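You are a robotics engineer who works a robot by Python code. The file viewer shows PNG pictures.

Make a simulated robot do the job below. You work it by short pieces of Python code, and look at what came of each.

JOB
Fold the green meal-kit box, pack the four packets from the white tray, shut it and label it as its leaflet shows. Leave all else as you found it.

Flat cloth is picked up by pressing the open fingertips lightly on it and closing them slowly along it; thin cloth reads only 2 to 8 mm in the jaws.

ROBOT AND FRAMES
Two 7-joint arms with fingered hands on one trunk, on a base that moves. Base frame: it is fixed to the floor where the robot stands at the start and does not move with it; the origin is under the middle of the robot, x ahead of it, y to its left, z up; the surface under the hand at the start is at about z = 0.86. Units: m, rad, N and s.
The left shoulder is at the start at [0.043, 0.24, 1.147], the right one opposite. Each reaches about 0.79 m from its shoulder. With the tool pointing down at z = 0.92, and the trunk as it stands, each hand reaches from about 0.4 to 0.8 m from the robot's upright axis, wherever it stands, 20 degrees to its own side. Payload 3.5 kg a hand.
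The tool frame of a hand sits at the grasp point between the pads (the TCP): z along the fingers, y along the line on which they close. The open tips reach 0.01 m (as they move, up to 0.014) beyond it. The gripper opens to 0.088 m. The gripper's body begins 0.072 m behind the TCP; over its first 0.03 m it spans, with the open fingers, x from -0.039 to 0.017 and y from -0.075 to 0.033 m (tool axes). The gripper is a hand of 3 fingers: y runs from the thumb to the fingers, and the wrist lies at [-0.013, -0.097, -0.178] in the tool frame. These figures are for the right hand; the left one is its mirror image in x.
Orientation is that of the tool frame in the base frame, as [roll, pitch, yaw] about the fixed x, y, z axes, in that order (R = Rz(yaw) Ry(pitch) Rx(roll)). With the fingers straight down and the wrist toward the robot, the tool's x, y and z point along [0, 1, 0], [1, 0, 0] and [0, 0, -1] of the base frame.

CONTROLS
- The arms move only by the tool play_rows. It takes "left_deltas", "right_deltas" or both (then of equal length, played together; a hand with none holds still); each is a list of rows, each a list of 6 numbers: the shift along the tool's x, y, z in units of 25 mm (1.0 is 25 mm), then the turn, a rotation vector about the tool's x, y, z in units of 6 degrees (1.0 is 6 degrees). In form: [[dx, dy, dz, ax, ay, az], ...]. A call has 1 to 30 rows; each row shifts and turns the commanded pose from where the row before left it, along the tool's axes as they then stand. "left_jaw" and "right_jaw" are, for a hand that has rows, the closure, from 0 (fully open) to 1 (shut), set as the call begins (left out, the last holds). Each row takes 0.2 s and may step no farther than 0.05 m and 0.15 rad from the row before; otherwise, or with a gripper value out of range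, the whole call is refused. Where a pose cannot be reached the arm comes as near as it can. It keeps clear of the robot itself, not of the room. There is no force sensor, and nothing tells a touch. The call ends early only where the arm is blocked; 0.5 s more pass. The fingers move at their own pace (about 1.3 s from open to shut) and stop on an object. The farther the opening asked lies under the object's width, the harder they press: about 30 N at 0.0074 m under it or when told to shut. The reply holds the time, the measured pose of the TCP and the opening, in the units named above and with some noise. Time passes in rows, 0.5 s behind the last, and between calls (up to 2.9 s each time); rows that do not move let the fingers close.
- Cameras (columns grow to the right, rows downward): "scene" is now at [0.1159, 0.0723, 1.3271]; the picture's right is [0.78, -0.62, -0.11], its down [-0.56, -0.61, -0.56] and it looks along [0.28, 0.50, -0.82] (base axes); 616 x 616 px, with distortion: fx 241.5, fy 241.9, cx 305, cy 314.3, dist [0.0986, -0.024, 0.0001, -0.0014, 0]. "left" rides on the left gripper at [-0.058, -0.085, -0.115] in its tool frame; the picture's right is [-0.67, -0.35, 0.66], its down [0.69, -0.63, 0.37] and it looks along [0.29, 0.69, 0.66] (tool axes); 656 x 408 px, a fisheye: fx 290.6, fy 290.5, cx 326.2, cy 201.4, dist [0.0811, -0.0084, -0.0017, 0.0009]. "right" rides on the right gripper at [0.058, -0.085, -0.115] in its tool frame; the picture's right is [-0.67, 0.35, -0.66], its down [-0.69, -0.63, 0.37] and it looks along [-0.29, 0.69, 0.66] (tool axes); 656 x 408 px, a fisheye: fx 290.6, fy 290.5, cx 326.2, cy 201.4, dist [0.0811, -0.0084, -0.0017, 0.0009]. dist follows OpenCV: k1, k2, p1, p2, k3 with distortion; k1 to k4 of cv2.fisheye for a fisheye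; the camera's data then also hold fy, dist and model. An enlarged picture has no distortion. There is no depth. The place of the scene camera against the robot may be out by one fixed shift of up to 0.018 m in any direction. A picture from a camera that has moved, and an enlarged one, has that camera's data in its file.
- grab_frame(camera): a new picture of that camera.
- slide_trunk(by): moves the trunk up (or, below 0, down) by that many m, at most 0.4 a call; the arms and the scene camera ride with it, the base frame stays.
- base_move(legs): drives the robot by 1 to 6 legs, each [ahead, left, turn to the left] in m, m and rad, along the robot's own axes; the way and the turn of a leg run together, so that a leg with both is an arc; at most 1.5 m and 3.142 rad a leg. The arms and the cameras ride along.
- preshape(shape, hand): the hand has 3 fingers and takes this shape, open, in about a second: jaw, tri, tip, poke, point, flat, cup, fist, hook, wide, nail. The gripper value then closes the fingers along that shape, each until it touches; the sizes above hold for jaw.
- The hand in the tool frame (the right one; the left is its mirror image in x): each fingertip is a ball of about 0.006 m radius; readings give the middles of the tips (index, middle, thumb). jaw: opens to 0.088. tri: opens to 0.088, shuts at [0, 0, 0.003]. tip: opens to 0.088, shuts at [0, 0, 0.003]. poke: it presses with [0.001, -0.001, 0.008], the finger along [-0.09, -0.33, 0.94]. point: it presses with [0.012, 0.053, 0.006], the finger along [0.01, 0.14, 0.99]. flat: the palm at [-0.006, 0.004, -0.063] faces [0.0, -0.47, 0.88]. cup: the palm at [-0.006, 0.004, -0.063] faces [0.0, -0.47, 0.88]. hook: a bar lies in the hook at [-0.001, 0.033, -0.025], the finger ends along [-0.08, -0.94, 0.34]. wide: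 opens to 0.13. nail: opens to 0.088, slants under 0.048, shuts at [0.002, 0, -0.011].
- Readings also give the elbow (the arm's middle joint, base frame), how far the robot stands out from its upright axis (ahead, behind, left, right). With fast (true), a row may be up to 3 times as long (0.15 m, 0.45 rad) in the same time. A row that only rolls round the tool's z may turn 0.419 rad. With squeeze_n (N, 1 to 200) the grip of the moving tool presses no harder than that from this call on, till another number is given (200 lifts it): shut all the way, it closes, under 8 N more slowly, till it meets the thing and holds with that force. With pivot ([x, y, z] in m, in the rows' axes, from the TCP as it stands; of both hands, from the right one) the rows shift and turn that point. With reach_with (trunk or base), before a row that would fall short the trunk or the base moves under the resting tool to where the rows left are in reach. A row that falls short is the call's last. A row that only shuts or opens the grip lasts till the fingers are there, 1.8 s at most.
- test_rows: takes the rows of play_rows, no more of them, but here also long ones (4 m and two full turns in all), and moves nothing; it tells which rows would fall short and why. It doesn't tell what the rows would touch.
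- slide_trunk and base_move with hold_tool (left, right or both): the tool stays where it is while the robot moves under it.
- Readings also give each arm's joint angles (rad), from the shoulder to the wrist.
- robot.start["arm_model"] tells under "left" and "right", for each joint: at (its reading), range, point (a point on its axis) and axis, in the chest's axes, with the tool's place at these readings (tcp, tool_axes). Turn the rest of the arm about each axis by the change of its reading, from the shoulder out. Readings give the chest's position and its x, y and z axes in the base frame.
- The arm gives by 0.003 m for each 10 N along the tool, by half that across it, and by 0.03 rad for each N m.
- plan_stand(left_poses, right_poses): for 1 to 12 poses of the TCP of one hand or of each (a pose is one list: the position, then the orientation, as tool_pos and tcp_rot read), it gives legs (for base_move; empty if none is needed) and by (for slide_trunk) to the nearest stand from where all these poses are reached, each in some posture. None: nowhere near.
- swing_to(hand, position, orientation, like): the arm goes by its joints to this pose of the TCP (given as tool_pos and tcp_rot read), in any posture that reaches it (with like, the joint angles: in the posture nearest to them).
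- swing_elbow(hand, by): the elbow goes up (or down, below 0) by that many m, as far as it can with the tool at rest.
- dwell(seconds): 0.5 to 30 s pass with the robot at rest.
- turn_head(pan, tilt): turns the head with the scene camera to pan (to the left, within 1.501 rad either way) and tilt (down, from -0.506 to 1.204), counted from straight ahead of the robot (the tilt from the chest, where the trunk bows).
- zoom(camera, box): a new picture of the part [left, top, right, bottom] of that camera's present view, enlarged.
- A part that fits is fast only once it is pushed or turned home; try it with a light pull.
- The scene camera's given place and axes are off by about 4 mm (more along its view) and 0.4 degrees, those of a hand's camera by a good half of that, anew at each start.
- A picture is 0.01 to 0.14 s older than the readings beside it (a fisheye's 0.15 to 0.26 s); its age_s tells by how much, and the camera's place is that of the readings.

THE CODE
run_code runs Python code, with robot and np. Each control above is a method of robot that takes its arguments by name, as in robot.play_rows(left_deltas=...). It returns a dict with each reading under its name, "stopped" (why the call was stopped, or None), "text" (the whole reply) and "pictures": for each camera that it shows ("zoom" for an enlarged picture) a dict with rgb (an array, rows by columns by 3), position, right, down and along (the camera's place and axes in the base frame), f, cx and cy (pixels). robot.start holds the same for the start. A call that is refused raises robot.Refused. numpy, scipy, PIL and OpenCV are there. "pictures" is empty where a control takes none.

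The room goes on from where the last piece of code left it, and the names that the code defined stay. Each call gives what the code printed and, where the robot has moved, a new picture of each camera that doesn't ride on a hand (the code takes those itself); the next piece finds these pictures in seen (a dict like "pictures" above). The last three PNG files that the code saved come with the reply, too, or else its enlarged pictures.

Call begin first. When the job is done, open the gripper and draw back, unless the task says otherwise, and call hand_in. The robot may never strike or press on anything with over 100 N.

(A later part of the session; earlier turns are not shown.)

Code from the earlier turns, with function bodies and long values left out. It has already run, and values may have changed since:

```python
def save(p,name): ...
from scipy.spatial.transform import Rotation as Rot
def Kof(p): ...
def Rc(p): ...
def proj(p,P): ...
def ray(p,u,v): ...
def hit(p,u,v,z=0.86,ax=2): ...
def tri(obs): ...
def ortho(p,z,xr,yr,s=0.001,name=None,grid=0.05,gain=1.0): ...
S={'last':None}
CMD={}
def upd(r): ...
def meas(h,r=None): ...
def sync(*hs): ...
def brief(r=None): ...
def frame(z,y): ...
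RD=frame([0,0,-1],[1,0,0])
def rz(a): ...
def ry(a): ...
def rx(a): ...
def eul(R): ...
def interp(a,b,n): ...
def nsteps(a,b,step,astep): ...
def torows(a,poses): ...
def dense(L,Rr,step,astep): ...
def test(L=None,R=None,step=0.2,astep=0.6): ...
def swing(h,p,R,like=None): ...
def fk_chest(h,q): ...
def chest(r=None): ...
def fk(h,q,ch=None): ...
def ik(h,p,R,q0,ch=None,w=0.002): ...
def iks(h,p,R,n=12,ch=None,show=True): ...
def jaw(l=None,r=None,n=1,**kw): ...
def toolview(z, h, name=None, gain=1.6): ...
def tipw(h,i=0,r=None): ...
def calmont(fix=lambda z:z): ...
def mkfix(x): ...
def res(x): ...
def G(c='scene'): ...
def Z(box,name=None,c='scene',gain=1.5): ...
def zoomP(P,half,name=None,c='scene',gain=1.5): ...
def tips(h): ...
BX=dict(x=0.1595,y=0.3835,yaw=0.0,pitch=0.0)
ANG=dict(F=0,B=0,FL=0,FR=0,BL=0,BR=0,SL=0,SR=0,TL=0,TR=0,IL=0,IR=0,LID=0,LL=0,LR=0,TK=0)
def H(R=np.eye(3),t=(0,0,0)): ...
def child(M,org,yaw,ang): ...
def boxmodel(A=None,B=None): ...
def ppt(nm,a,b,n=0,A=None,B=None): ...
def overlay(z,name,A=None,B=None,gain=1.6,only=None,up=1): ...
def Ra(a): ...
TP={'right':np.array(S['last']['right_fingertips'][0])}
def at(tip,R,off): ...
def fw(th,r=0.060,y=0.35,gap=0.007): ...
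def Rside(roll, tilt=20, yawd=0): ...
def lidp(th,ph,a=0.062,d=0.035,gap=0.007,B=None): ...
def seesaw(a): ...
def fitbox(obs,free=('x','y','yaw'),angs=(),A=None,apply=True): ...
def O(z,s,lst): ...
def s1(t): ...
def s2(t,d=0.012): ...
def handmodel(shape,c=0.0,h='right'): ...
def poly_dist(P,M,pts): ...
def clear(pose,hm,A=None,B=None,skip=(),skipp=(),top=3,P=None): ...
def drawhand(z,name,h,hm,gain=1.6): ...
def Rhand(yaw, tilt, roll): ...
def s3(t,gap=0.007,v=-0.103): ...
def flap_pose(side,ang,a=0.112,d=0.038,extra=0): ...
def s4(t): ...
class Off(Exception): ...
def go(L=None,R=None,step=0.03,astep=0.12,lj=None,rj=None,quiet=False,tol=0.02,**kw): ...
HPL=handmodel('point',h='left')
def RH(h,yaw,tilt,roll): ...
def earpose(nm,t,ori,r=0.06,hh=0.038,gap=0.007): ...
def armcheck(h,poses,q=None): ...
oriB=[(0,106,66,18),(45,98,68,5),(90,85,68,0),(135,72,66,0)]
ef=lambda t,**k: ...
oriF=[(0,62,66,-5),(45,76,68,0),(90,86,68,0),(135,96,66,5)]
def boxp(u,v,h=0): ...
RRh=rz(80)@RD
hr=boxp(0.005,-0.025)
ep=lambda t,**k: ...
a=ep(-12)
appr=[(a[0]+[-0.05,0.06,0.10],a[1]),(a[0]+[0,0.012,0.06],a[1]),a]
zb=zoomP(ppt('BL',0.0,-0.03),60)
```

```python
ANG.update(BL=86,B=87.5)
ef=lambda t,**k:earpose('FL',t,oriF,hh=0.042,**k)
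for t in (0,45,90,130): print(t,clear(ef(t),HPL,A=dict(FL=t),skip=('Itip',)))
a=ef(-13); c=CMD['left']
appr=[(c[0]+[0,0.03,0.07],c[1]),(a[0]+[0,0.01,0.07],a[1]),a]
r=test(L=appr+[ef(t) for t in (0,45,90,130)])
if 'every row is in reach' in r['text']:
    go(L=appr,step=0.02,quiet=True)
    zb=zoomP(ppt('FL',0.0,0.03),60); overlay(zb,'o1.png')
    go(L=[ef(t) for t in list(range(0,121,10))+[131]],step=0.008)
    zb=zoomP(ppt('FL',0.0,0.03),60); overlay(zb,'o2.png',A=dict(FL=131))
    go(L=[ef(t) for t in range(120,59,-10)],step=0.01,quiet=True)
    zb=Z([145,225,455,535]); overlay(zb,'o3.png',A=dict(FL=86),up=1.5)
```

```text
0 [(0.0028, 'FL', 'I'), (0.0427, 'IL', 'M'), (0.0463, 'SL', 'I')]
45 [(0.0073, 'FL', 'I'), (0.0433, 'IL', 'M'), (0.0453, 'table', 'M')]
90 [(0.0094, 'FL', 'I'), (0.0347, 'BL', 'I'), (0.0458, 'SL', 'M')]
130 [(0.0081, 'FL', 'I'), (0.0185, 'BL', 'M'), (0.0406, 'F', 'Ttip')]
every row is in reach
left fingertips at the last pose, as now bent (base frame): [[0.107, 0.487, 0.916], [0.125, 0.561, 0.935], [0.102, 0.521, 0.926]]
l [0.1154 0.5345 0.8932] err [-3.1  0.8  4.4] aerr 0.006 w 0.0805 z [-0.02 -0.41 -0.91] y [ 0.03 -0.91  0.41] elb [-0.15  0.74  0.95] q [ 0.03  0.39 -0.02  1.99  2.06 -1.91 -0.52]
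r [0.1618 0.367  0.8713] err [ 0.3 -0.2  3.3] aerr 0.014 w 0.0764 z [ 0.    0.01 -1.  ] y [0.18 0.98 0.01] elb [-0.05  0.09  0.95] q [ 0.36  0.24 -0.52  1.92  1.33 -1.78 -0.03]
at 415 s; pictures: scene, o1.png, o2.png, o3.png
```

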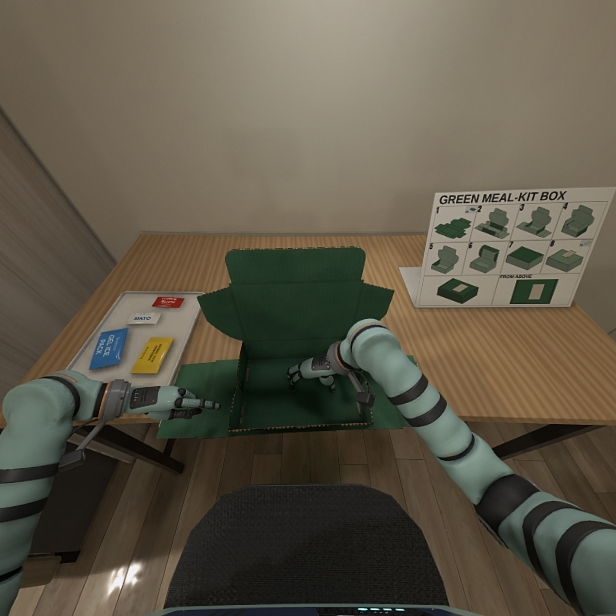

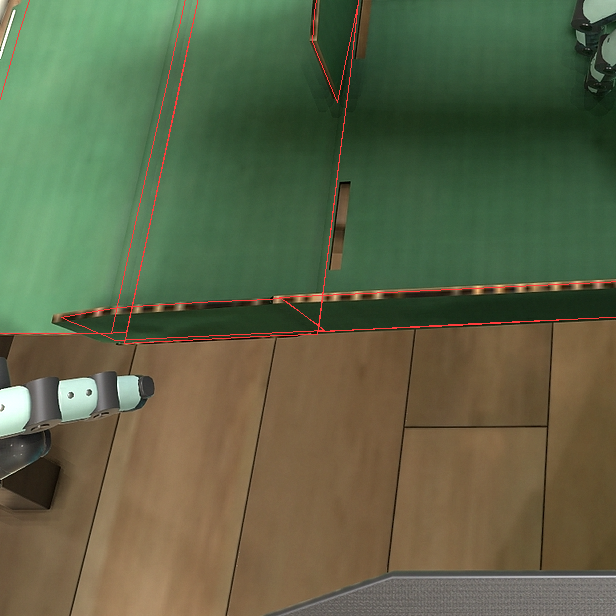

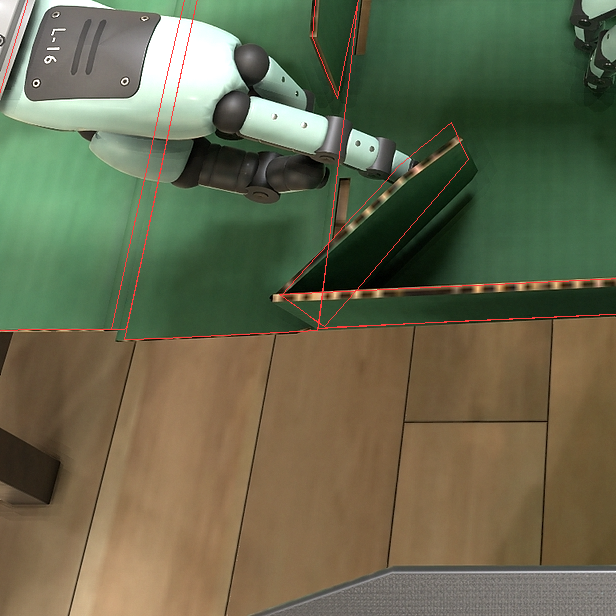

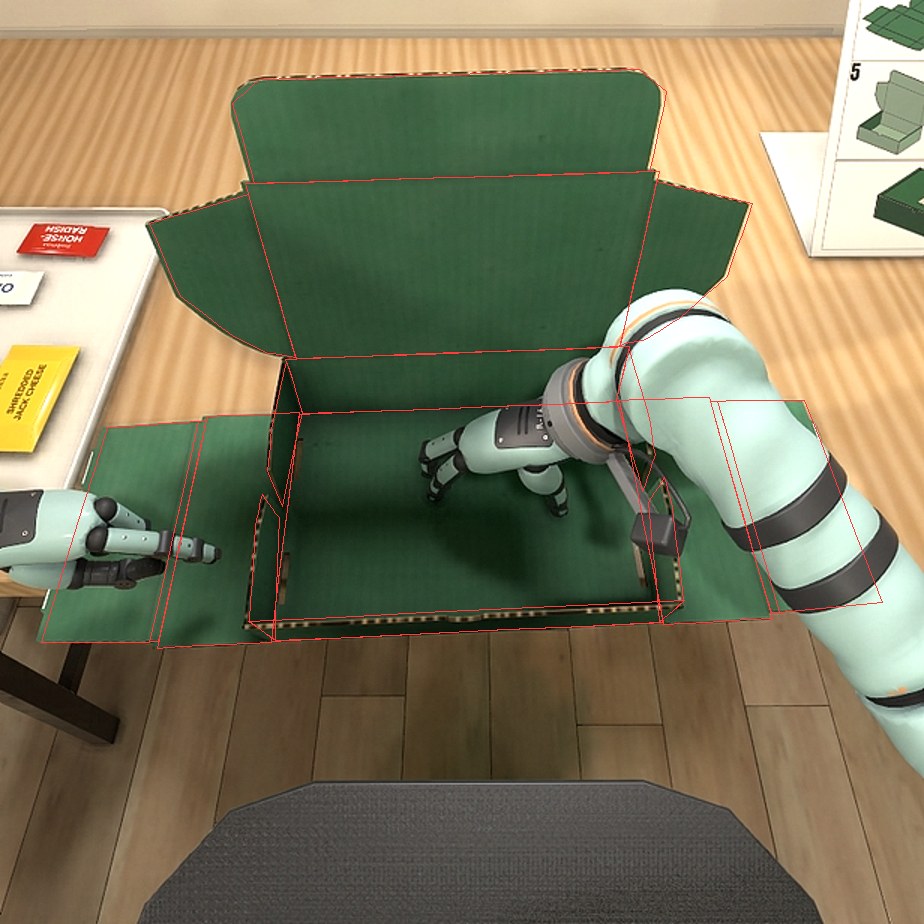

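```python
ANG.update(FL=86,F=82.5)
def sideA(c,al,be): return {'S'+c:al,'T'+c:be/2,'I'+c:be/2}
def sidept(c,al,be,rho,u,gap=0.007):
    A=sideA(c,al,be); b=-u if c=='L' else u
    return ppt('S'+c,rho,b,-gap,A) if rho<0.0785 else ppt('I'+c,rho-0.0815,b,-gap,A)
# alpha, beta, rho, u, yaw, tilt, roll
WP=np.array([(0,0,0.060,-0.072,12,2,-90),(20,0,0.062,-0.070,16,6,-85),(45,0,0.085,-0.062,30,15,-70),(70,0,0.12,-0.045,48,28,-52),(89,0,0.128,-0.03,60,38,-38),(90,40,0.13,-0.015,78,52,-12),(90,85,0.13,-0.01,85,66,0)],float)
def spose(c,t,gap=0.007):
    h='left' if c=='L' else 'right'; w=[np.interp(t,range(len(WP)),WP[:,i]) for i in range(7)]
    return at(sidept(c,w[0],w[1],w[2],w[3],gap),RH(h,*w[4:]),TP[h]),sideA(c,w[0],w[1])
for t in np.arange(0,6.1,0.5):
    p,A=spose('L',t); print(t,clear(p,HPL,A=A,skip=('Itip',)))
p0=spose('L',0,0.022)[0]; c=CMD['left']
appr=[(c[0]+[0,0.03,0.04],c[1]),at([0.02,0.63,0.95],RH('left',45,50,-45),TP['left']),at([0.02,0.60,0.88],RH('left',25,25,-75),TP['left']),(p0[0]+[-0.05,0,0],p0[1]),p0]
armcheck('left',appr+[spose('L',t)[0] for t in range(7)])
test(L=appr+[spose('L',t)[0] for t in range(7)])
```

```text
0.0 [(-0.001, 'SL', 'I'), (0.0021, 'TL', 'I'), (0.0044, 'IL', 'thumb')]
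0.5 [(-0.0063, 'IL', 'M'), (0.0002, 'SL', 'I'), (0.0021, 'TL', 'I')]
1.0 [(-0.007, 'IL', 'M'), (0.0016, 'SL', 'I'), (0.0027, 'TL', 'I')]
1.5 [(0.0038, 'IL', 'I'), (0.0038, 'TL', 'I'), (0.0059, 'SL', 'I')]
2.0 [(0.0061, 'IL', 'I'), (0.011, 'TL', 'I'), (0.0154, 'SL', 'I')]
2.5 [(0.0084, 'IL', 'I'), (0.0261, 'TL', 'I'), (0.0314, 'SL', 'I')]
3.0 [(0.0104, 'IL', 'I'), (0.0419, 'TL', 'I'), (0.0476, 'SL', 'I')]
3.5 [(0.0117, 'IL', 'I'), (0.0451, 'TL', 'I'), (0.0507, 'SL', 'I')]
4.0 [(0.0127, 'IL', 'I'), (0.048, 'TL', 'I'), (0.0536, 'SL', 'I')]
4.5 [(0.014, 'IL', 'I'), (0.0444, 'TL', 'Ttip'), (0.0493, 'SL', 'Ttip')]
5.0 [(0.0142, 'IL', 'I'), (0.0359, 'TL', 'thumb'), (0.0404, 'SL', 'thumb')]
5.5 [(0.0131, 'IL', 'I'), (0.0241, 'TL', 'thumb'), (0.0279, 'SL', 'thumb')]
6.0 [(0.0109, 'IL', 'I'), (0.011, 'TL', 'M'), (0.0137, 'SL', 'M')]
[0.105 0.635 0.93 ] e 0.0000 q [-0.12  0.56  0.24  2.08  2.2  -1.87 -0.51] elb [-0.19  0.79  0.98] wr [0.083 0.791 1.059]
[0.033 0.677 0.932] e 0.0000 q [-0.41  0.33  0.56  2.15  2.49 -2.06 -1.1 ] elb [-0.29  0.73  0.97] wr [-0.031  0.843  1.03 ]
[0.039 0.649 0.877] e 0.0000 q [-0.39 -0.13  0.69  2.05  2.42 -2.29 -1.8 ] elb [-0.28  0.6   0.94] wr [-0.077  0.803  0.941]
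[0.035 0.633 0.851] e 0.0000 q [-0.42 -0.35  0.76  1.9   2.39 -2.21 -2.56] elb [-0.28  0.53  0.96] wr [-0.123  0.759  0.869]
[0.085 0.633 0.851] e 0.0000 q [-0.28 -0.34  0.77  1.86  2.27 -2.14 -2.55] elb [-0.24  0.54  0.94] wr [-0.073  0.758  0.869]
[0.085 0.633 0.866] e 0.0000 q [-0.3  -0.34  0.76  1.92  2.27 -2.13 -2.51] elb [-0.25  0.54  0.95] wr [-0.073  0.758  0.884]
[0.091 0.633 0.883] e 0.0000 q [-0.31 -0.26  0.69  1.97  2.31 -2.1  -2.32] elb [-0.25  0.56  0.94] wr [-0.057  0.77   0.905]
[0.108 0.635 0.91 ] e 0.0000 q [-0.26  0.02  0.54  1.93  2.44 -2.04 -1.92] elb [-0.24  0.64  0.93] wr [-0.004  0.802  0.935]
[0.129 0.612 0.952] e 0.0000 q [-0.14  0.27  0.37  1.95  2.49 -1.92 -1.45] elb [-0.21  0.71  0.94] wr [0.064 0.8   0.992]
[0.142 0.572 0.963] e 0.0000 q [-0.04  0.35  0.23  1.97  2.39 -1.83 -1.14] elb [-0.17  0.73  0.94] wr [0.104 0.764 1.019]
[0.147 0.539 0.956] e 0.0000 q [ 0.06  0.43  0.07  1.98  2.22 -1.74 -0.72] elb [-0.14  0.75  0.95] wr [0.134 0.723 1.039]
[0.147 0.521 0.933] e 0.0000 q [ 0.11  0.46 -0.06  2.04  1.97 -1.73 -0.44] elb [-0.12  0.75  0.96] wr [0.139 0.682 1.056]
every row is in reach
left fingertips at the last pose, as now bent (base frame): [[0.138, 0.472, 0.96], [0.149, 0.548, 0.979], [0.131, 0.506, 0.969]]
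at 415 s; pictures: scene
```

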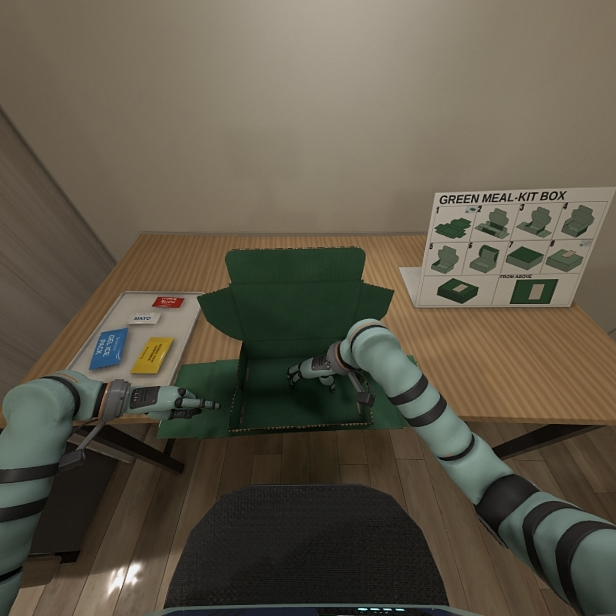

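```python
WP=np.array([(0,0,0.060,-0.074,3,0,-62),(20,0,0.062,-0.073,8,4,-62),(45,0,0.085,-0.064,28,14,-60),(70,0,0.12,-0.045,48,28,-50),(89,0,0.128,-0.03,60,38,-38),(90,40,0.13,-0.015,78,52,-12),(90,85,0.13,-0.01,85,66,0)],float)
for t in np.arange(0,3.1,0.5):
    p,A=spose('L',t); print(t,clear(p,HPL,A=A,skip=('Itip','I'),top=2))
p0=spose('L',0,0.02)[0]; c=CMD['left']
appr=[(c[0]+[0,0.03,0.04],c[1]),at([0.02,0.63,0.95],RH('left',45,50,-45),TP['left']),at([0.02,0.60,0.88],RH('left',25,25,-60),TP['left']),(p0[0]+[-0.045,0,0],p0[1]),p0]
r=test(L=appr+[spose('L',t)[0] for t in range(7)])
if 'every row is in reach' in r['text']:
    go(L=appr,step=0.02)
    zb=zoomP(ppt('SL',0.04,0.04),70); overlay(zb,'o1.png'); save(G('left'),'l.png')
```

```text
0.0 [(0.0072, 'IL', 'M'), (0.0167, 'TL', 'M')]
0.5 [(0.0082, 'IL', 'M'), (0.019, 'TL', 'M')]
1.0 [(0.0119, 'IL', 'M'), (0.0221, 'TL', 'M')]
1.5 [(0.0177, 'IL', 'M'), (0.026, 'TL', 'Ttip')]
2.0 [(0.0256, 'IL', 'M'), (0.0322, 'TL', 'Ttip')]
2.5 [(0.0313, 'IL', 'Ttip'), (0.0416, 'TL', 'Ttip')]
3.0 [(0.0332, 'IL', 'Ttip'), (0.0518, 'TL', 'Ttip')]
every row is in reach
left fingertips at the last pose, as now bent (base frame): [[0.138, 0.473, 0.96], [0.149, 0.548, 0.979], [0.131, 0.506, 0.969]]
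l [0.0725 0.6326 0.8325] err [-1.8  0.3  5.4] aerr 0.008 w 0.0805 z [ 1.   -0.02  0.  ] y [-0.01 -0.88  0.48] elb [-0.31  0.61  0.96] q [-0.52 -0.04  0.27  1.6   2.71 -1.56 -2.91]
r [0.1618 0.3667 0.8713] err [ 0.3 -0.5  3.3] aerr 0.013 w 0.0765 z [ 0.    0.01 -1.  ] y [0.18 0.98 0.01] elb [-0.05  0.09  0.95] q [ 0.36  0.24 -0.52  1.92  1.32 -1.78 -0.03]
at 420 s; pictures: scene, o1.png, l.png
```

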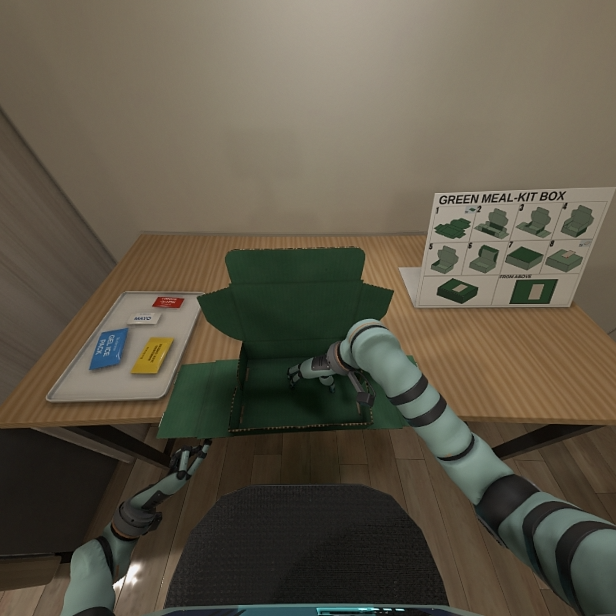

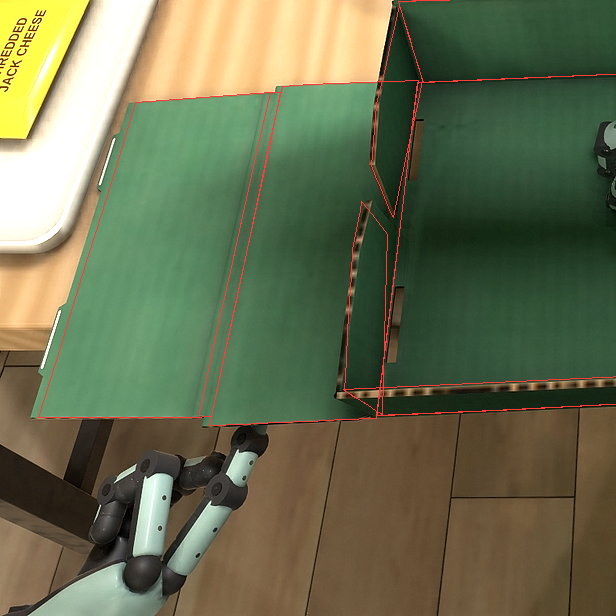

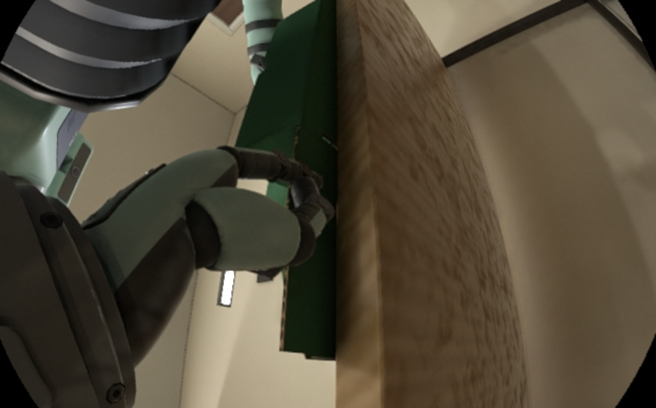

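```python
def resync(*hs,n=3):
    acc={h:[] for h in hs}
    for k in range(n):
        upd(robot.dwell(seconds=0.5))
        for h in hs: acc[h].append(meas(h))
    for h in hs: CMD[h]=(np.mean([a[0] for a in acc[h]],0),Rot.from_matrix([a[1] for a in acc[h]]).mean().as_matrix())
resync('left')
go(L=[spose('L',t)[0] for t in np.arange(0,1.6,0.25)],step=0.006,astep=0.06,quiet=True)
zb=zoomP(ppt('SL',0.0,0.0),80); overlay(zb,'o1.png',A=spose('L',1.5)[1])
go(L=[spose('L',t)[0] for t in np.arange(1.75,3.1,0.25)],step=0.006,astep=0.06)
zb=zoomP(ppt('SL',0.0,0.0),80); overlay(zb,'o2.png',A=spose('L',3)[1])
```

```text
l [0.126  0.6106 0.9504] err [-2.2 -1.  -0.1] aerr 0.002 w 0.0 z [ 0.62 -0.63 -0.47] y [-0.34 -0.75  0.57] elb [-0.23  0.81  1.  ] q [-0.25  0.68  0.07  1.96  2.59 -1.38 -1.86]
r [0.1607 0.368  0.8716] err [-0.8  0.8  3.6] aerr 0.012 w 0.0768 z [ 0.    0.01 -1.  ] y [0.18 0.98 0.01] elb [-0.05  0.09  0.95] q [ 0.36  0.24 -0.52  1.92  1.33 -1.78 -0.03]
at 429 s; pictures: scene, o1.png, o2.png
```

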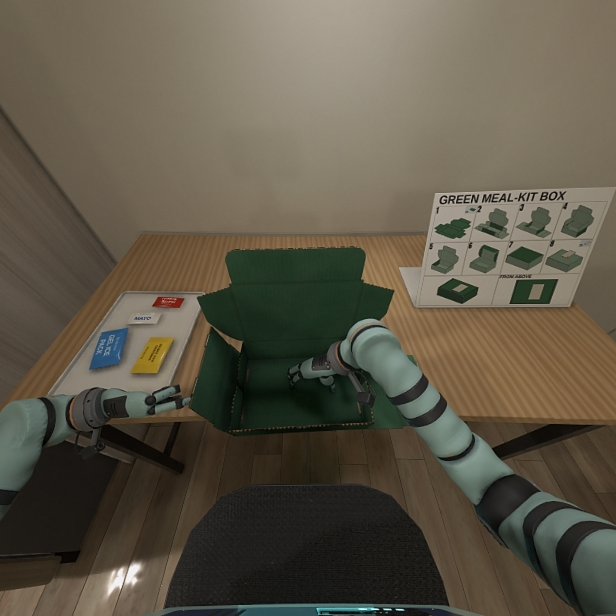

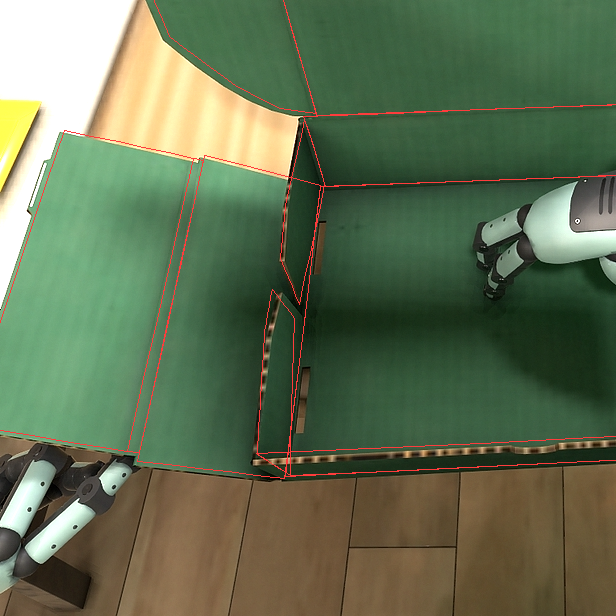

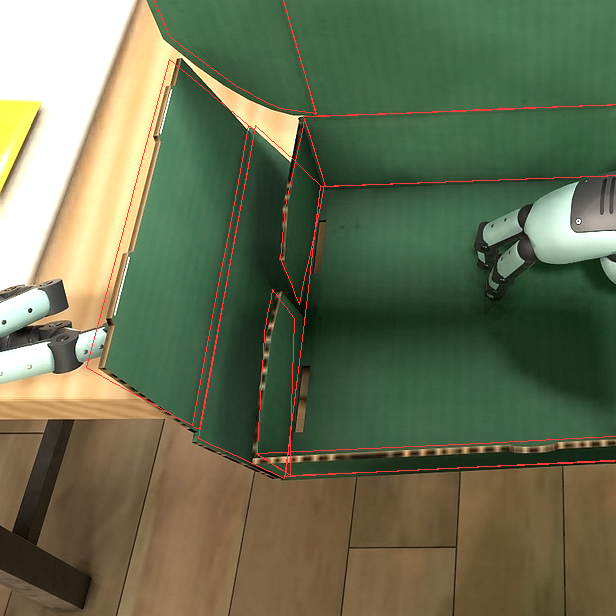

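```python
go(L=[spose('L',t)[0] for t in np.arange(3.25,5.1,0.25)],step=0.006,astep=0.06,quiet=True)
zb=zoomP(ppt('SL',0.0,0.0),80); overlay(zb,'o1.png',A=spose('L',5)[1])
go(L=[spose('L',t)[0] for t in np.arange(5.2,6.1,0.2)],step=0.006,astep=0.06)
zb=zoomP(ppt('SL',0.0,0.0),80); overlay(zb,'o2.png',A=spose('L',6)[1])
pr=G('right'); overlay(pr,'r.png',A=spose('L',6)[1],up=1.5)
```

```text
l [0.1469 0.5197 0.9325] err [ 0.  -1.2 -0.2] aerr 0.005 w 0.0806 z [ 0.05 -0.41 -0.91] y [ 0.12 -0.9   0.41] elb [-0.08  0.87  1.06] q [ 0.28  1.01 -0.53  2.07  2.05 -0.96 -0.74]
r [0.1604 0.3673 0.8725] err [-1.1  0.1  4.5] aerr 0.012 w 0.0776 z [ 0.    0.01 -1.  ] y [0.18 0.98 0.01] elb [-0.05  0.09  0.95] q [ 0.36  0.24 -0.52  1.92  1.33 -1.78 -0.02]
at 434 s; pictures: scene, o1.png, o2.png, r.png
```

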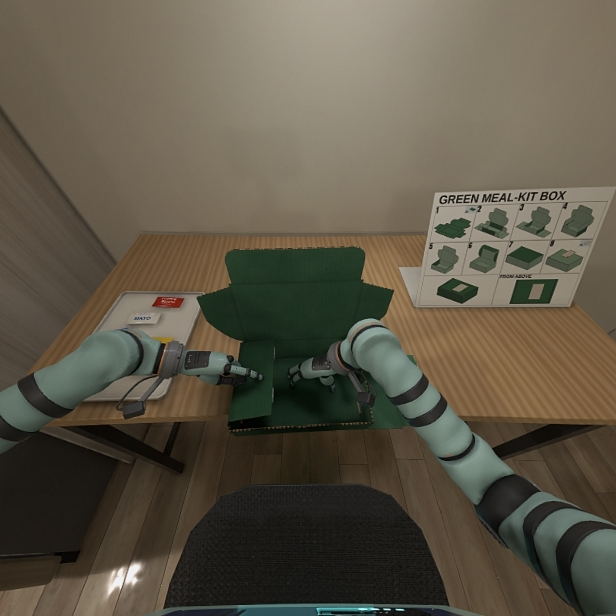

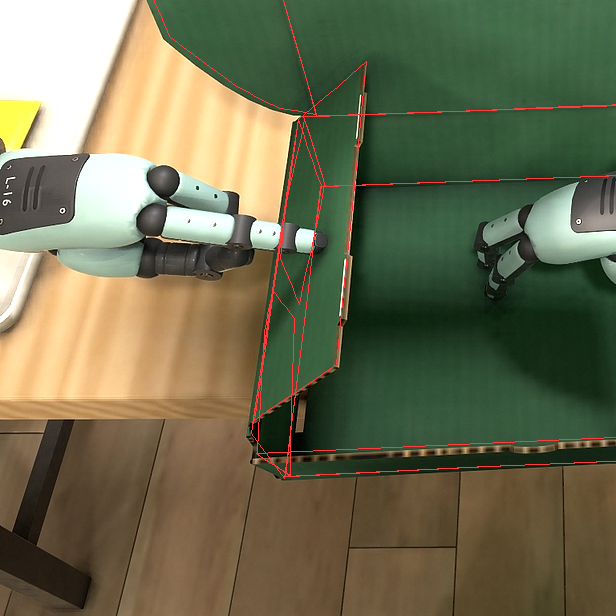

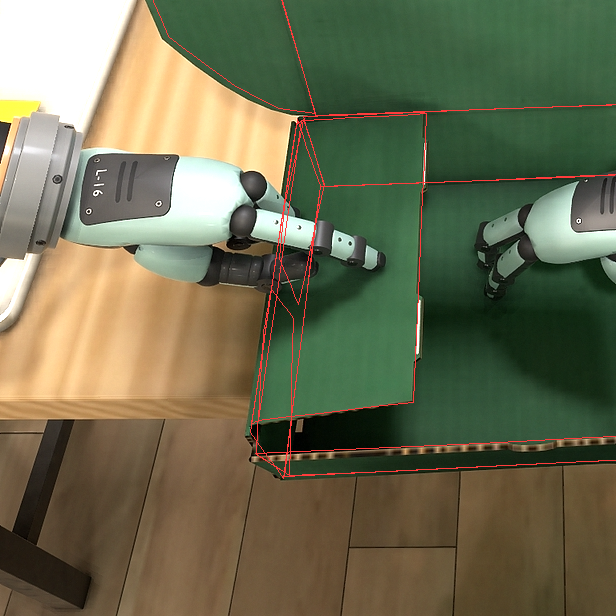

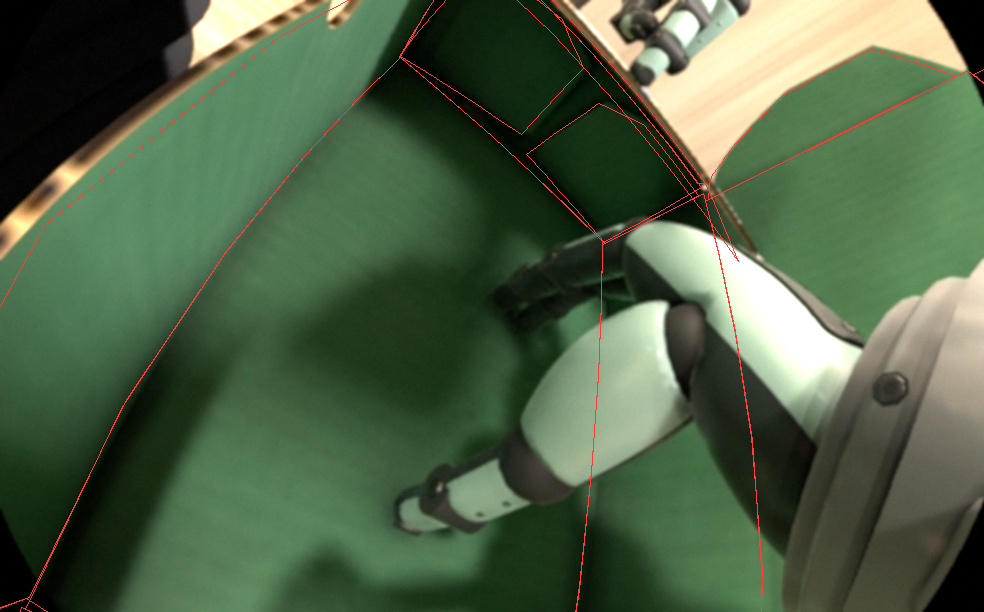

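```python
Rr=spose('L',5)[0][1]
go(L=[spose('L',5.5)[0],at(sidept('L',82,58,0.13,-0.015),Rr,TP['left']),at(sidept('L',70,48,0.13,-0.015),Rr,TP['left']),at(sidept('L',55,38,0.13,-0.015),Rr,TP['left']),at(sidept('L',50,30,0.13,-0.015,0.035),Rr,TP['left'])],step=0.008,quiet=True)
zb=zoomP(ppt('SL',0.0,0.0),80); overlay(zb,'o2.png',A=sideA('L',55,40))
pr=G('right'); overlay(pr,'r.png',A=sideA('L',55,40),up=1.5)
```

```text
at 439 s; pictures: scene, o2.png, r.png
```

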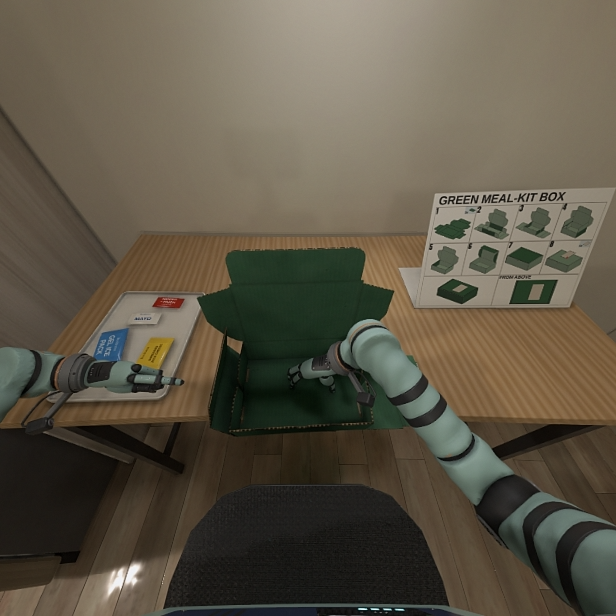

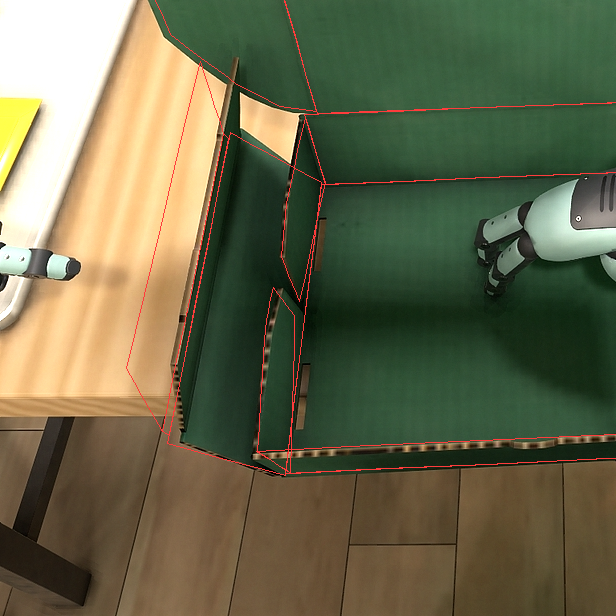

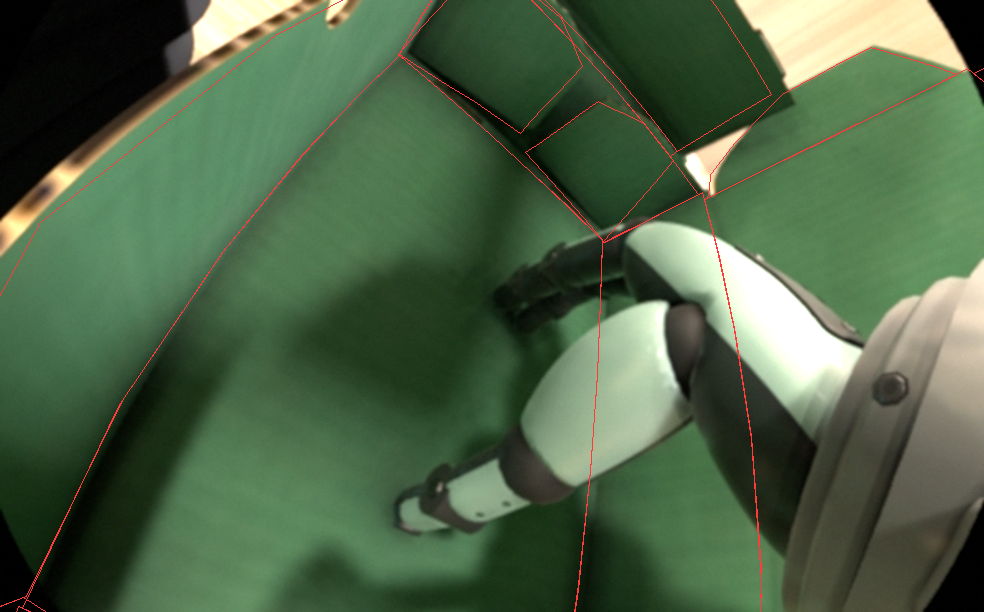

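```python
# alpha,beta,s, then either ('t',tilt,w) or ('T',thumb height, thumb gap)
RO_WP=[(60,48,0.048,('t',45,0.088)),(76,52,0.048,('t',44,0.088)),(90,60,0.048,('t',40,0.088)),(90,80,0.048,('T',0.052,0.010)),(90,100,0.048,('T',0.050,0.007)),(90,118,0.047,('T',0.046,0.007)),(90,134,0.046,('T',0.042,0.007)),(90,148,0.045,('T',0.038,0.007)),(90,160,0.044,('T',0.035,0.007)),(90,170,0.044,('T',0.033,0.007))]
def ropose(c,wp,gap=0.007,u=0.0):
    al,be,s,k=wp; sg=1 if c=='L' else -1; F=sidept(c,al,be,0.0815+s,u,gap); Q=rz(BX['yaw']); out=Q@np.array([0,sg,0.])
    if k[0]=='t': T=F+k[2]*(out*np.cos(np.radians(k[1]))-np.array([0,0,1])*np.sin(np.radians(k[1])))
    else: T=sidept(c,al,be,k[1],u,k[2])
    w=np.linalg.norm(F-T); y=(F-T)/w; z=np.array([0,0,-1.]); R=frame(z-y*(z@y),y)
    return ((F+T)/2-R[:,2]*0.0025,R),float(np.clip((0.0995-w)/0.0885,0,1)),sideA(c,al,be)
for wp in RO_WP:
    p,c_,A=ropose('L',wp); print(wp[:2],np.round(p[0],3),np.round(p[1][:,2],2),'c %.2f'%c_,clear(p,handmodel('jaw',c_,'left'),A=A,skip=('Itip','Mtip','Ttip')))
pA=ropose('L',RO_WP[0],0.025)
go(L=[at(tipw('left')+[0,0.03,0.03],RH('left',88,55,0),TP['left'])],quiet=True)
upd(robot.preshape(shape='jaw',hand='left')); jaw(l=pA[1])
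test(L=[pA[0]]+[ropose('L',wp)[0] for wp in RO_WP])
```

```text
(60, 48) [0.148 0.588 0.952] [ 0.03 -0.71 -0.71] c 0.13 [(0.0083, 'IL', 'M'), (0.0502, 'TL', 'I'), (0.0553, 'SL', 'thumb')]
(76, 52) [0.149 0.551 0.954] [ 0.03 -0.69 -0.72] c 0.13 [(0.0121, 'IL', 'M'), (0.0388, 'SL', 'thumb'), (0.0388, 'TL', 'thumb')]
(90, 60) [0.151 0.519 0.946] [ 0.02 -0.64 -0.77] c 0.13 [(0.0138, 'IL', 'I'), (0.025, 'BL', 'thumb'), (0.0255, 'FL', 'thumb')]
(90, 80) [0.151 0.506 0.938] [ 0.02 -0.59 -0.81] c 0.29 [(0.01, 'BL', 'thumb'), (0.0104, 'SL', 'thumb'), (0.0111, 'FL', 'thumb')]
(90, 100) [0.151 0.503 0.928] [ 0.02 -0.42 -0.91] c 0.38 [(0.0064, 'SL', 'thumb'), (0.0067, 'BL', 'thumb'), (0.008, 'FL', 'thumb')]
(90, 118) [0.151 0.504 0.919] [ 0.01 -0.28 -0.96] c 0.45 [(0.0057, 'SL', 'thumb'), (0.006, 'BL', 'thumb'), (0.0073, 'FL', 'thumb')]
(90, 134) [0.151 0.507 0.911] [ 0.01 -0.17 -0.98] c 0.55 [(0.0055, 'SL', 'thumb'), (0.0057, 'BL', 'thumb'), (0.0068, 'FL', 'thumb')]
(90, 148) [0.151 0.511 0.905] [ 0.   -0.11 -0.99] c 0.64 [(0.0054, 'BL', 'thumb'), (0.0054, 'SL', 'thumb'), (0.0064, 'FL', 'thumb')]
(90, 160) [0.151 0.515 0.901] [ 0.   -0.07 -1.  ] c 0.73 [(0.0049, 'SL', 'thumb'), (0.005, 'BL', 'thumb'), (0.0058, 'FL', 'thumb')]
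(90, 170) [0.151 0.518 0.898] [ 0.   -0.03 -1.  ] c 0.81 [(0.0044, 'SL', 'thumb'), (0.0046, 'BL', 'thumb'), (0.0053, 'FL', 'thumb')]
every row is in reach
left fingertips at the last pose, as now bent (base frame): [[0.147, 0.478, 0.893], [0.161, 0.474, 0.895], [0.149, 0.562, 0.893]]
at 442 s; pictures: scene
```

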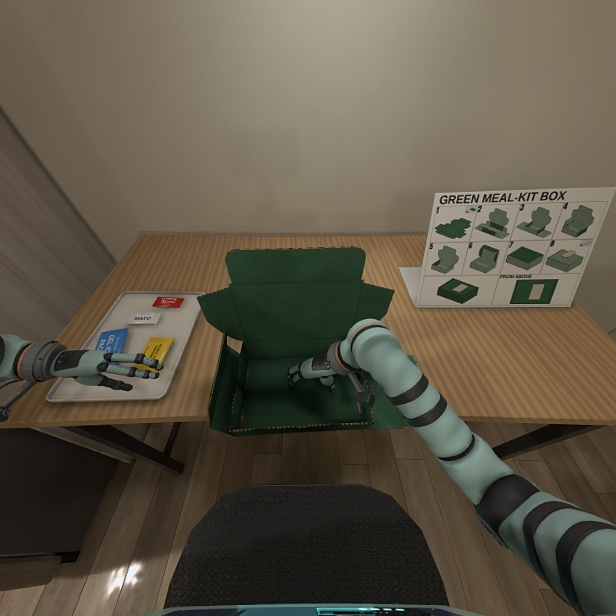

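```python
def rostep(c,wp,**k):
    h='left' if c=='L' else 'right'; p,cl,A=ropose(c,wp,**k); key='L' if c=='L' else 'R'; jk='lj' if c=='L' else 'rj'
    if abs(cl-S.get('c'+c,-1))>0.03:
        mid=interp(CMD[h],p,2)[0]
        go(**{key:[mid]},step=0.005,astep=0.06,quiet=True)
        go(**{key:[p],jk:cl},step=0.005,astep=0.06,quiet=True); S['c'+c]=cl
    else: go(**{key:[p]},step=0.006,astep=0.06,quiet=True)
    r=S['last']; print(wp[:2],'c %.2f'%cl,'w',r[h+'_width'],'err',np.round((meas(h)[0]-CMD[h][0])*1000,1),r[h+'_fingertips'])
    return A
S['cL']=pA[1]
go(L=[pA[0]],step=0.015,quiet=True)
for wp in RO_WP[:4]: A=rostep('L',wp)
zb=zoomP(ppt('SL',0.0,0.0),80); overlay(zb,'o1.png',A=A)
for wp in RO_WP[4:7]: A=rostep('L',wp)
zb=zoomP(ppt('SL',0.0,0.0),80); overlay(zb,'o2.png',A=A)
pr=G('right'); overlay(pr,'r.png',A=A,up=1.5)
```

```text
(60, 48) c 0.13 w 0.0791 err [ 0.3  1.5 -2.8] [[-0.0054, 0.0405, 0.0044], [0.0087, 0.0453, 0.0034], [-0.0001, -0.0459, 0.0031]]
(76, 52) c 0.13 w 0.0784 err [-0.5  0.1 -1.4] [[-0.0054, 0.0405, 0.0044], [0.009, 0.0445, 0.0028], [-0.0001, -0.0459, 0.0031]]
(90, 60) c 0.13 w 0.075 err [-0.2  0.2 -0.3] [[-0.0046, 0.0461, 0.002], [0.009, 0.0445, 0.0028], [-0.0001, -0.0459, 0.0031]]
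(90, 80) c 0.29 w 0.064 err [ 0.8 -0.1  0.5] [[-0.0051, 0.035, 0.0039], [0.0096, 0.0396, 0.0035], [0.0006, -0.0347, 0.0028]]
(90, 100) c 0.38 w 0.0527 err [ 1.3  0.7 -0.2] [[-0.0052, 0.0315, 0.0032], [0.0101, 0.0337, 0.0029], [-0.0001, -0.0348, 0.0021]]
(90, 118) c 0.45 w 0.0472 err [0.4 0.6 0.3] [[-0.0051, 0.0306, 0.0029], [0.0099, 0.0314, 0.0032], [-0.0009, -0.0274, 0.002]]
(90, 134) c 0.55 w 0.0406 err [0.  1.4 1.3] [[-0.0047, 0.0269, 0.0028], [0.0087, 0.0272, 0.0034], [-0.0004, -0.0238, 0.0018]]
at 455 s; pictures: scene, o1.png, o2.png, r.png
```

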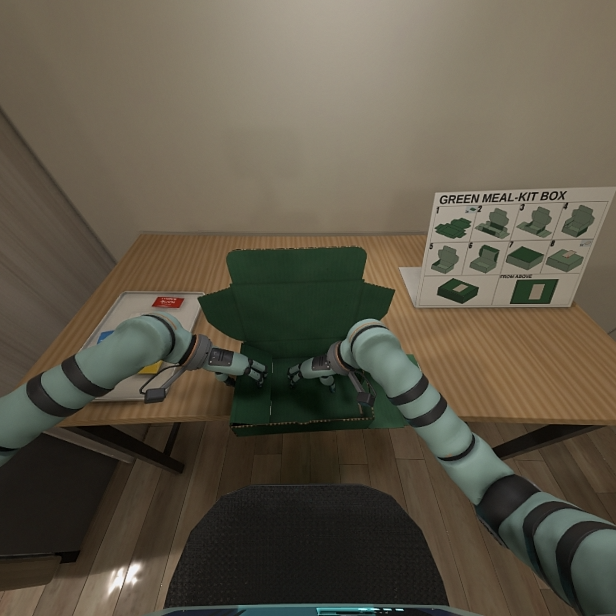

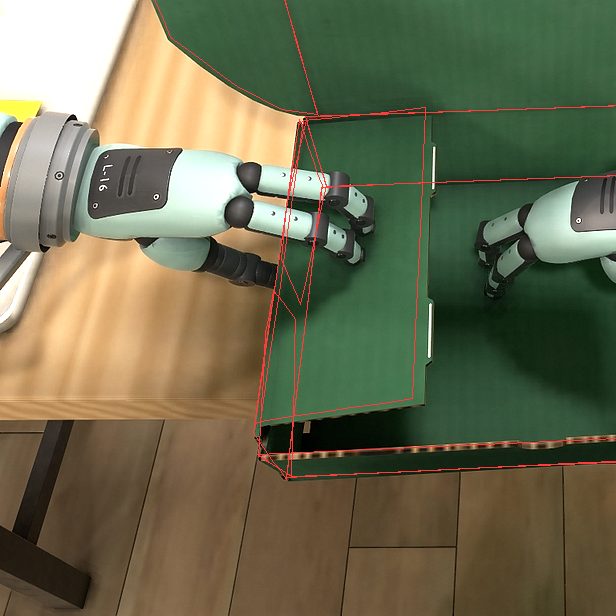

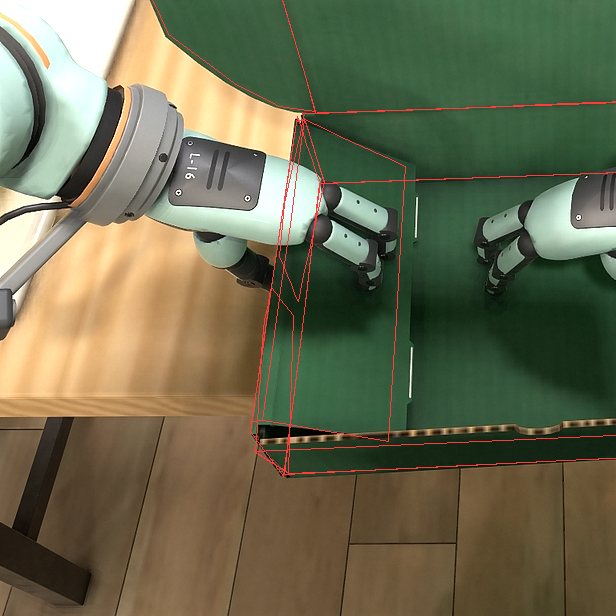

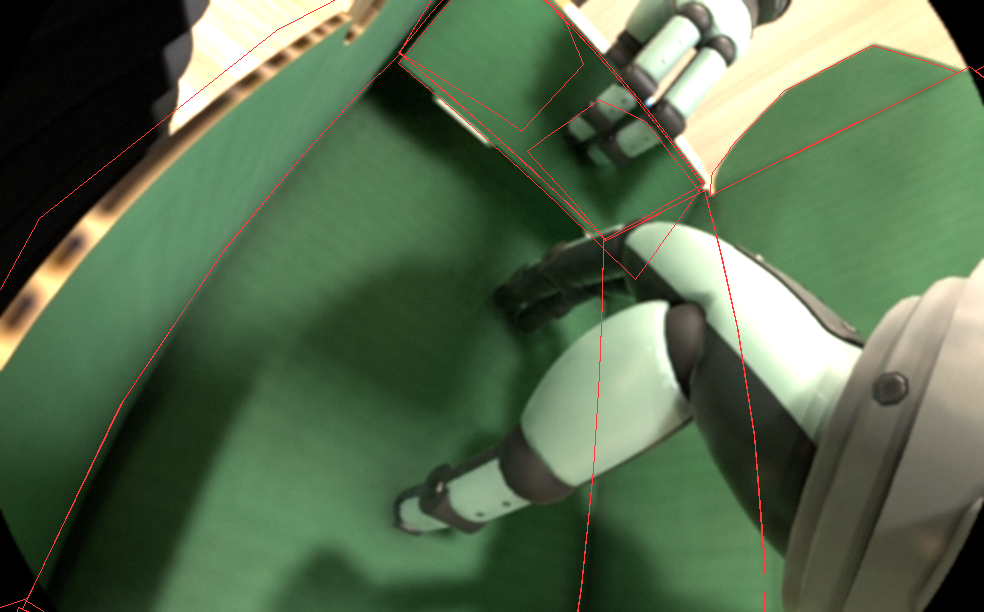

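```python
ANG.update(F=88)
for wp in RO_WP[7:]: A=rostep('L',wp)
zb=zoomP(ppt('SL',0.0,0.0),60); overlay(zb,'o1.png',A=A)
p,cl,A=ropose('L',(90,180,0.044,('T',0.032,0.007))); print(cl)
go(L=[p],step=0.003,quiet=True)
jaw(l=0.97,n=3,squeeze_n=20); r=S['last']; print(r['left_width'],r['left_fingertips'],tips('left'))
zb=zoomP(ppt('SL',0.0,0.0),60); overlay(zb,'o2.png',A=A)
save(G('right'),'r.png')
```

```text
(90, 148) c 0.64 w 0.0343 err [ 0.9 -0.2  0.9] [[-0.0049, 0.0237, 0.0023], [0.0098, 0.024, 0.0025], [0.0002, -0.0203, 0.0016]]
(90, 160) c 0.73 w 0.0251 err [0.1 2.4 1. ] [[-0.0046, 0.0161, 0.0014], [0.0091, 0.0173, 0.0025], [0.0001, -0.0131, 0.0016]]
(90, 170) c 0.81 w 0.0205 err [-0.7 -0.1  1.4] [[-0.0033, 0.0155, 0.0012], [0.0087, 0.0175, 0.0027], [0.0002, -0.0119, 0.0013]]
0.898234474307994
0.0209 [[-0.0033, 0.0166, 0.0024], [0.0088, 0.0177, 0.0034], [-0.0001, -0.0113, 0.0023]] [[0.1468, 0.5022, 0.8971], [0.159, 0.5016, 0.8962], [0.149, 0.5302, 0.8977]]
at 462 s; pictures: scene, o1.png, o2.png, r.png
```

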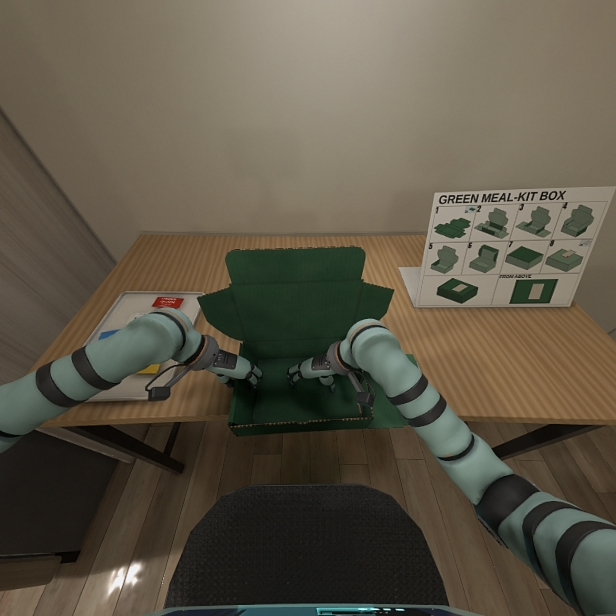

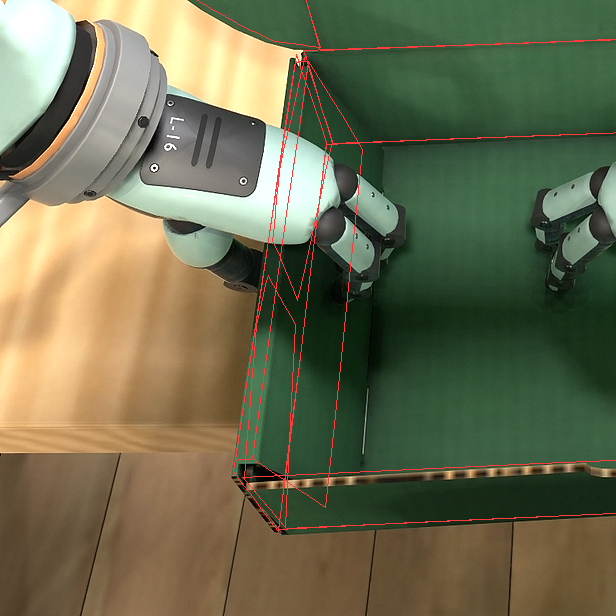

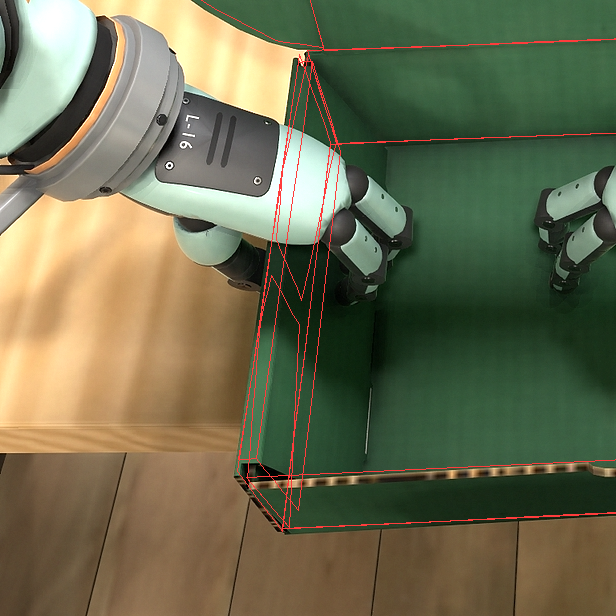

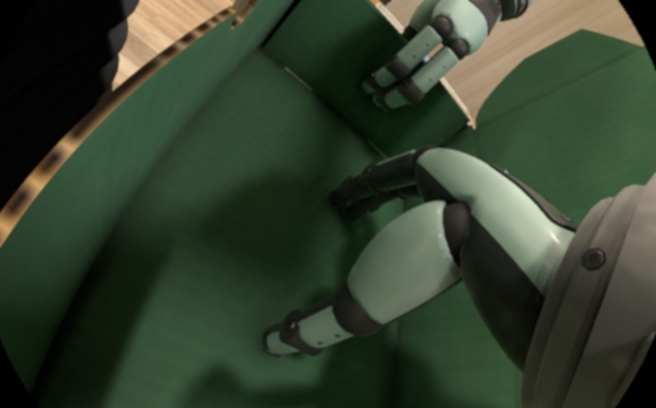

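```python
jaw(l=1.0,n=4,squeeze_n=35); r=S['last']; print(r['left_width'],r['left_fingertips'],tips('left')); brief()
zb=zoomP(ppt('SL',0.0,0.0),60); overlay(zb,'o2.png',A=A,only=['base'])
zr=zoomP(boxp(-0.04,0.11),60,'r.png',c='right',gain=2.5)
```

```text
0.0189 [[-0.0083, 0.0161, 0.0018], [0.008, 0.0182, 0.003], [-0.001, -0.0114, 0.001]] [[0.144, 0.5029, 0.8985], [0.1604, 0.5015, 0.8973], [0.1501, 0.5307, 0.8996]]
l [0.1516 0.5193 0.9005] err [ 1.1 -2.5  4.3] aerr 0.015 w 0.0189 z [ 0.    0.01 -1.  ] y [ 0.04 -1.   -0.01] elb [-0.02  0.84  1.06] q [ 0.51  0.92 -0.7   2.07  1.72 -1.36 -0.23]
r [0.1599 0.3671 0.8714] err [-1.6 -0.1  3.4] aerr 0.015 w 0.0766 z [-0.    0.01 -1.  ] y [0.18 0.98 0.01] elb [-0.05  0.09  0.95] q [ 0.36  0.24 -0.52  1.92  1.33 -1.78 -0.02]
at 463 s; pictures: scene, o2.png, r.png
```

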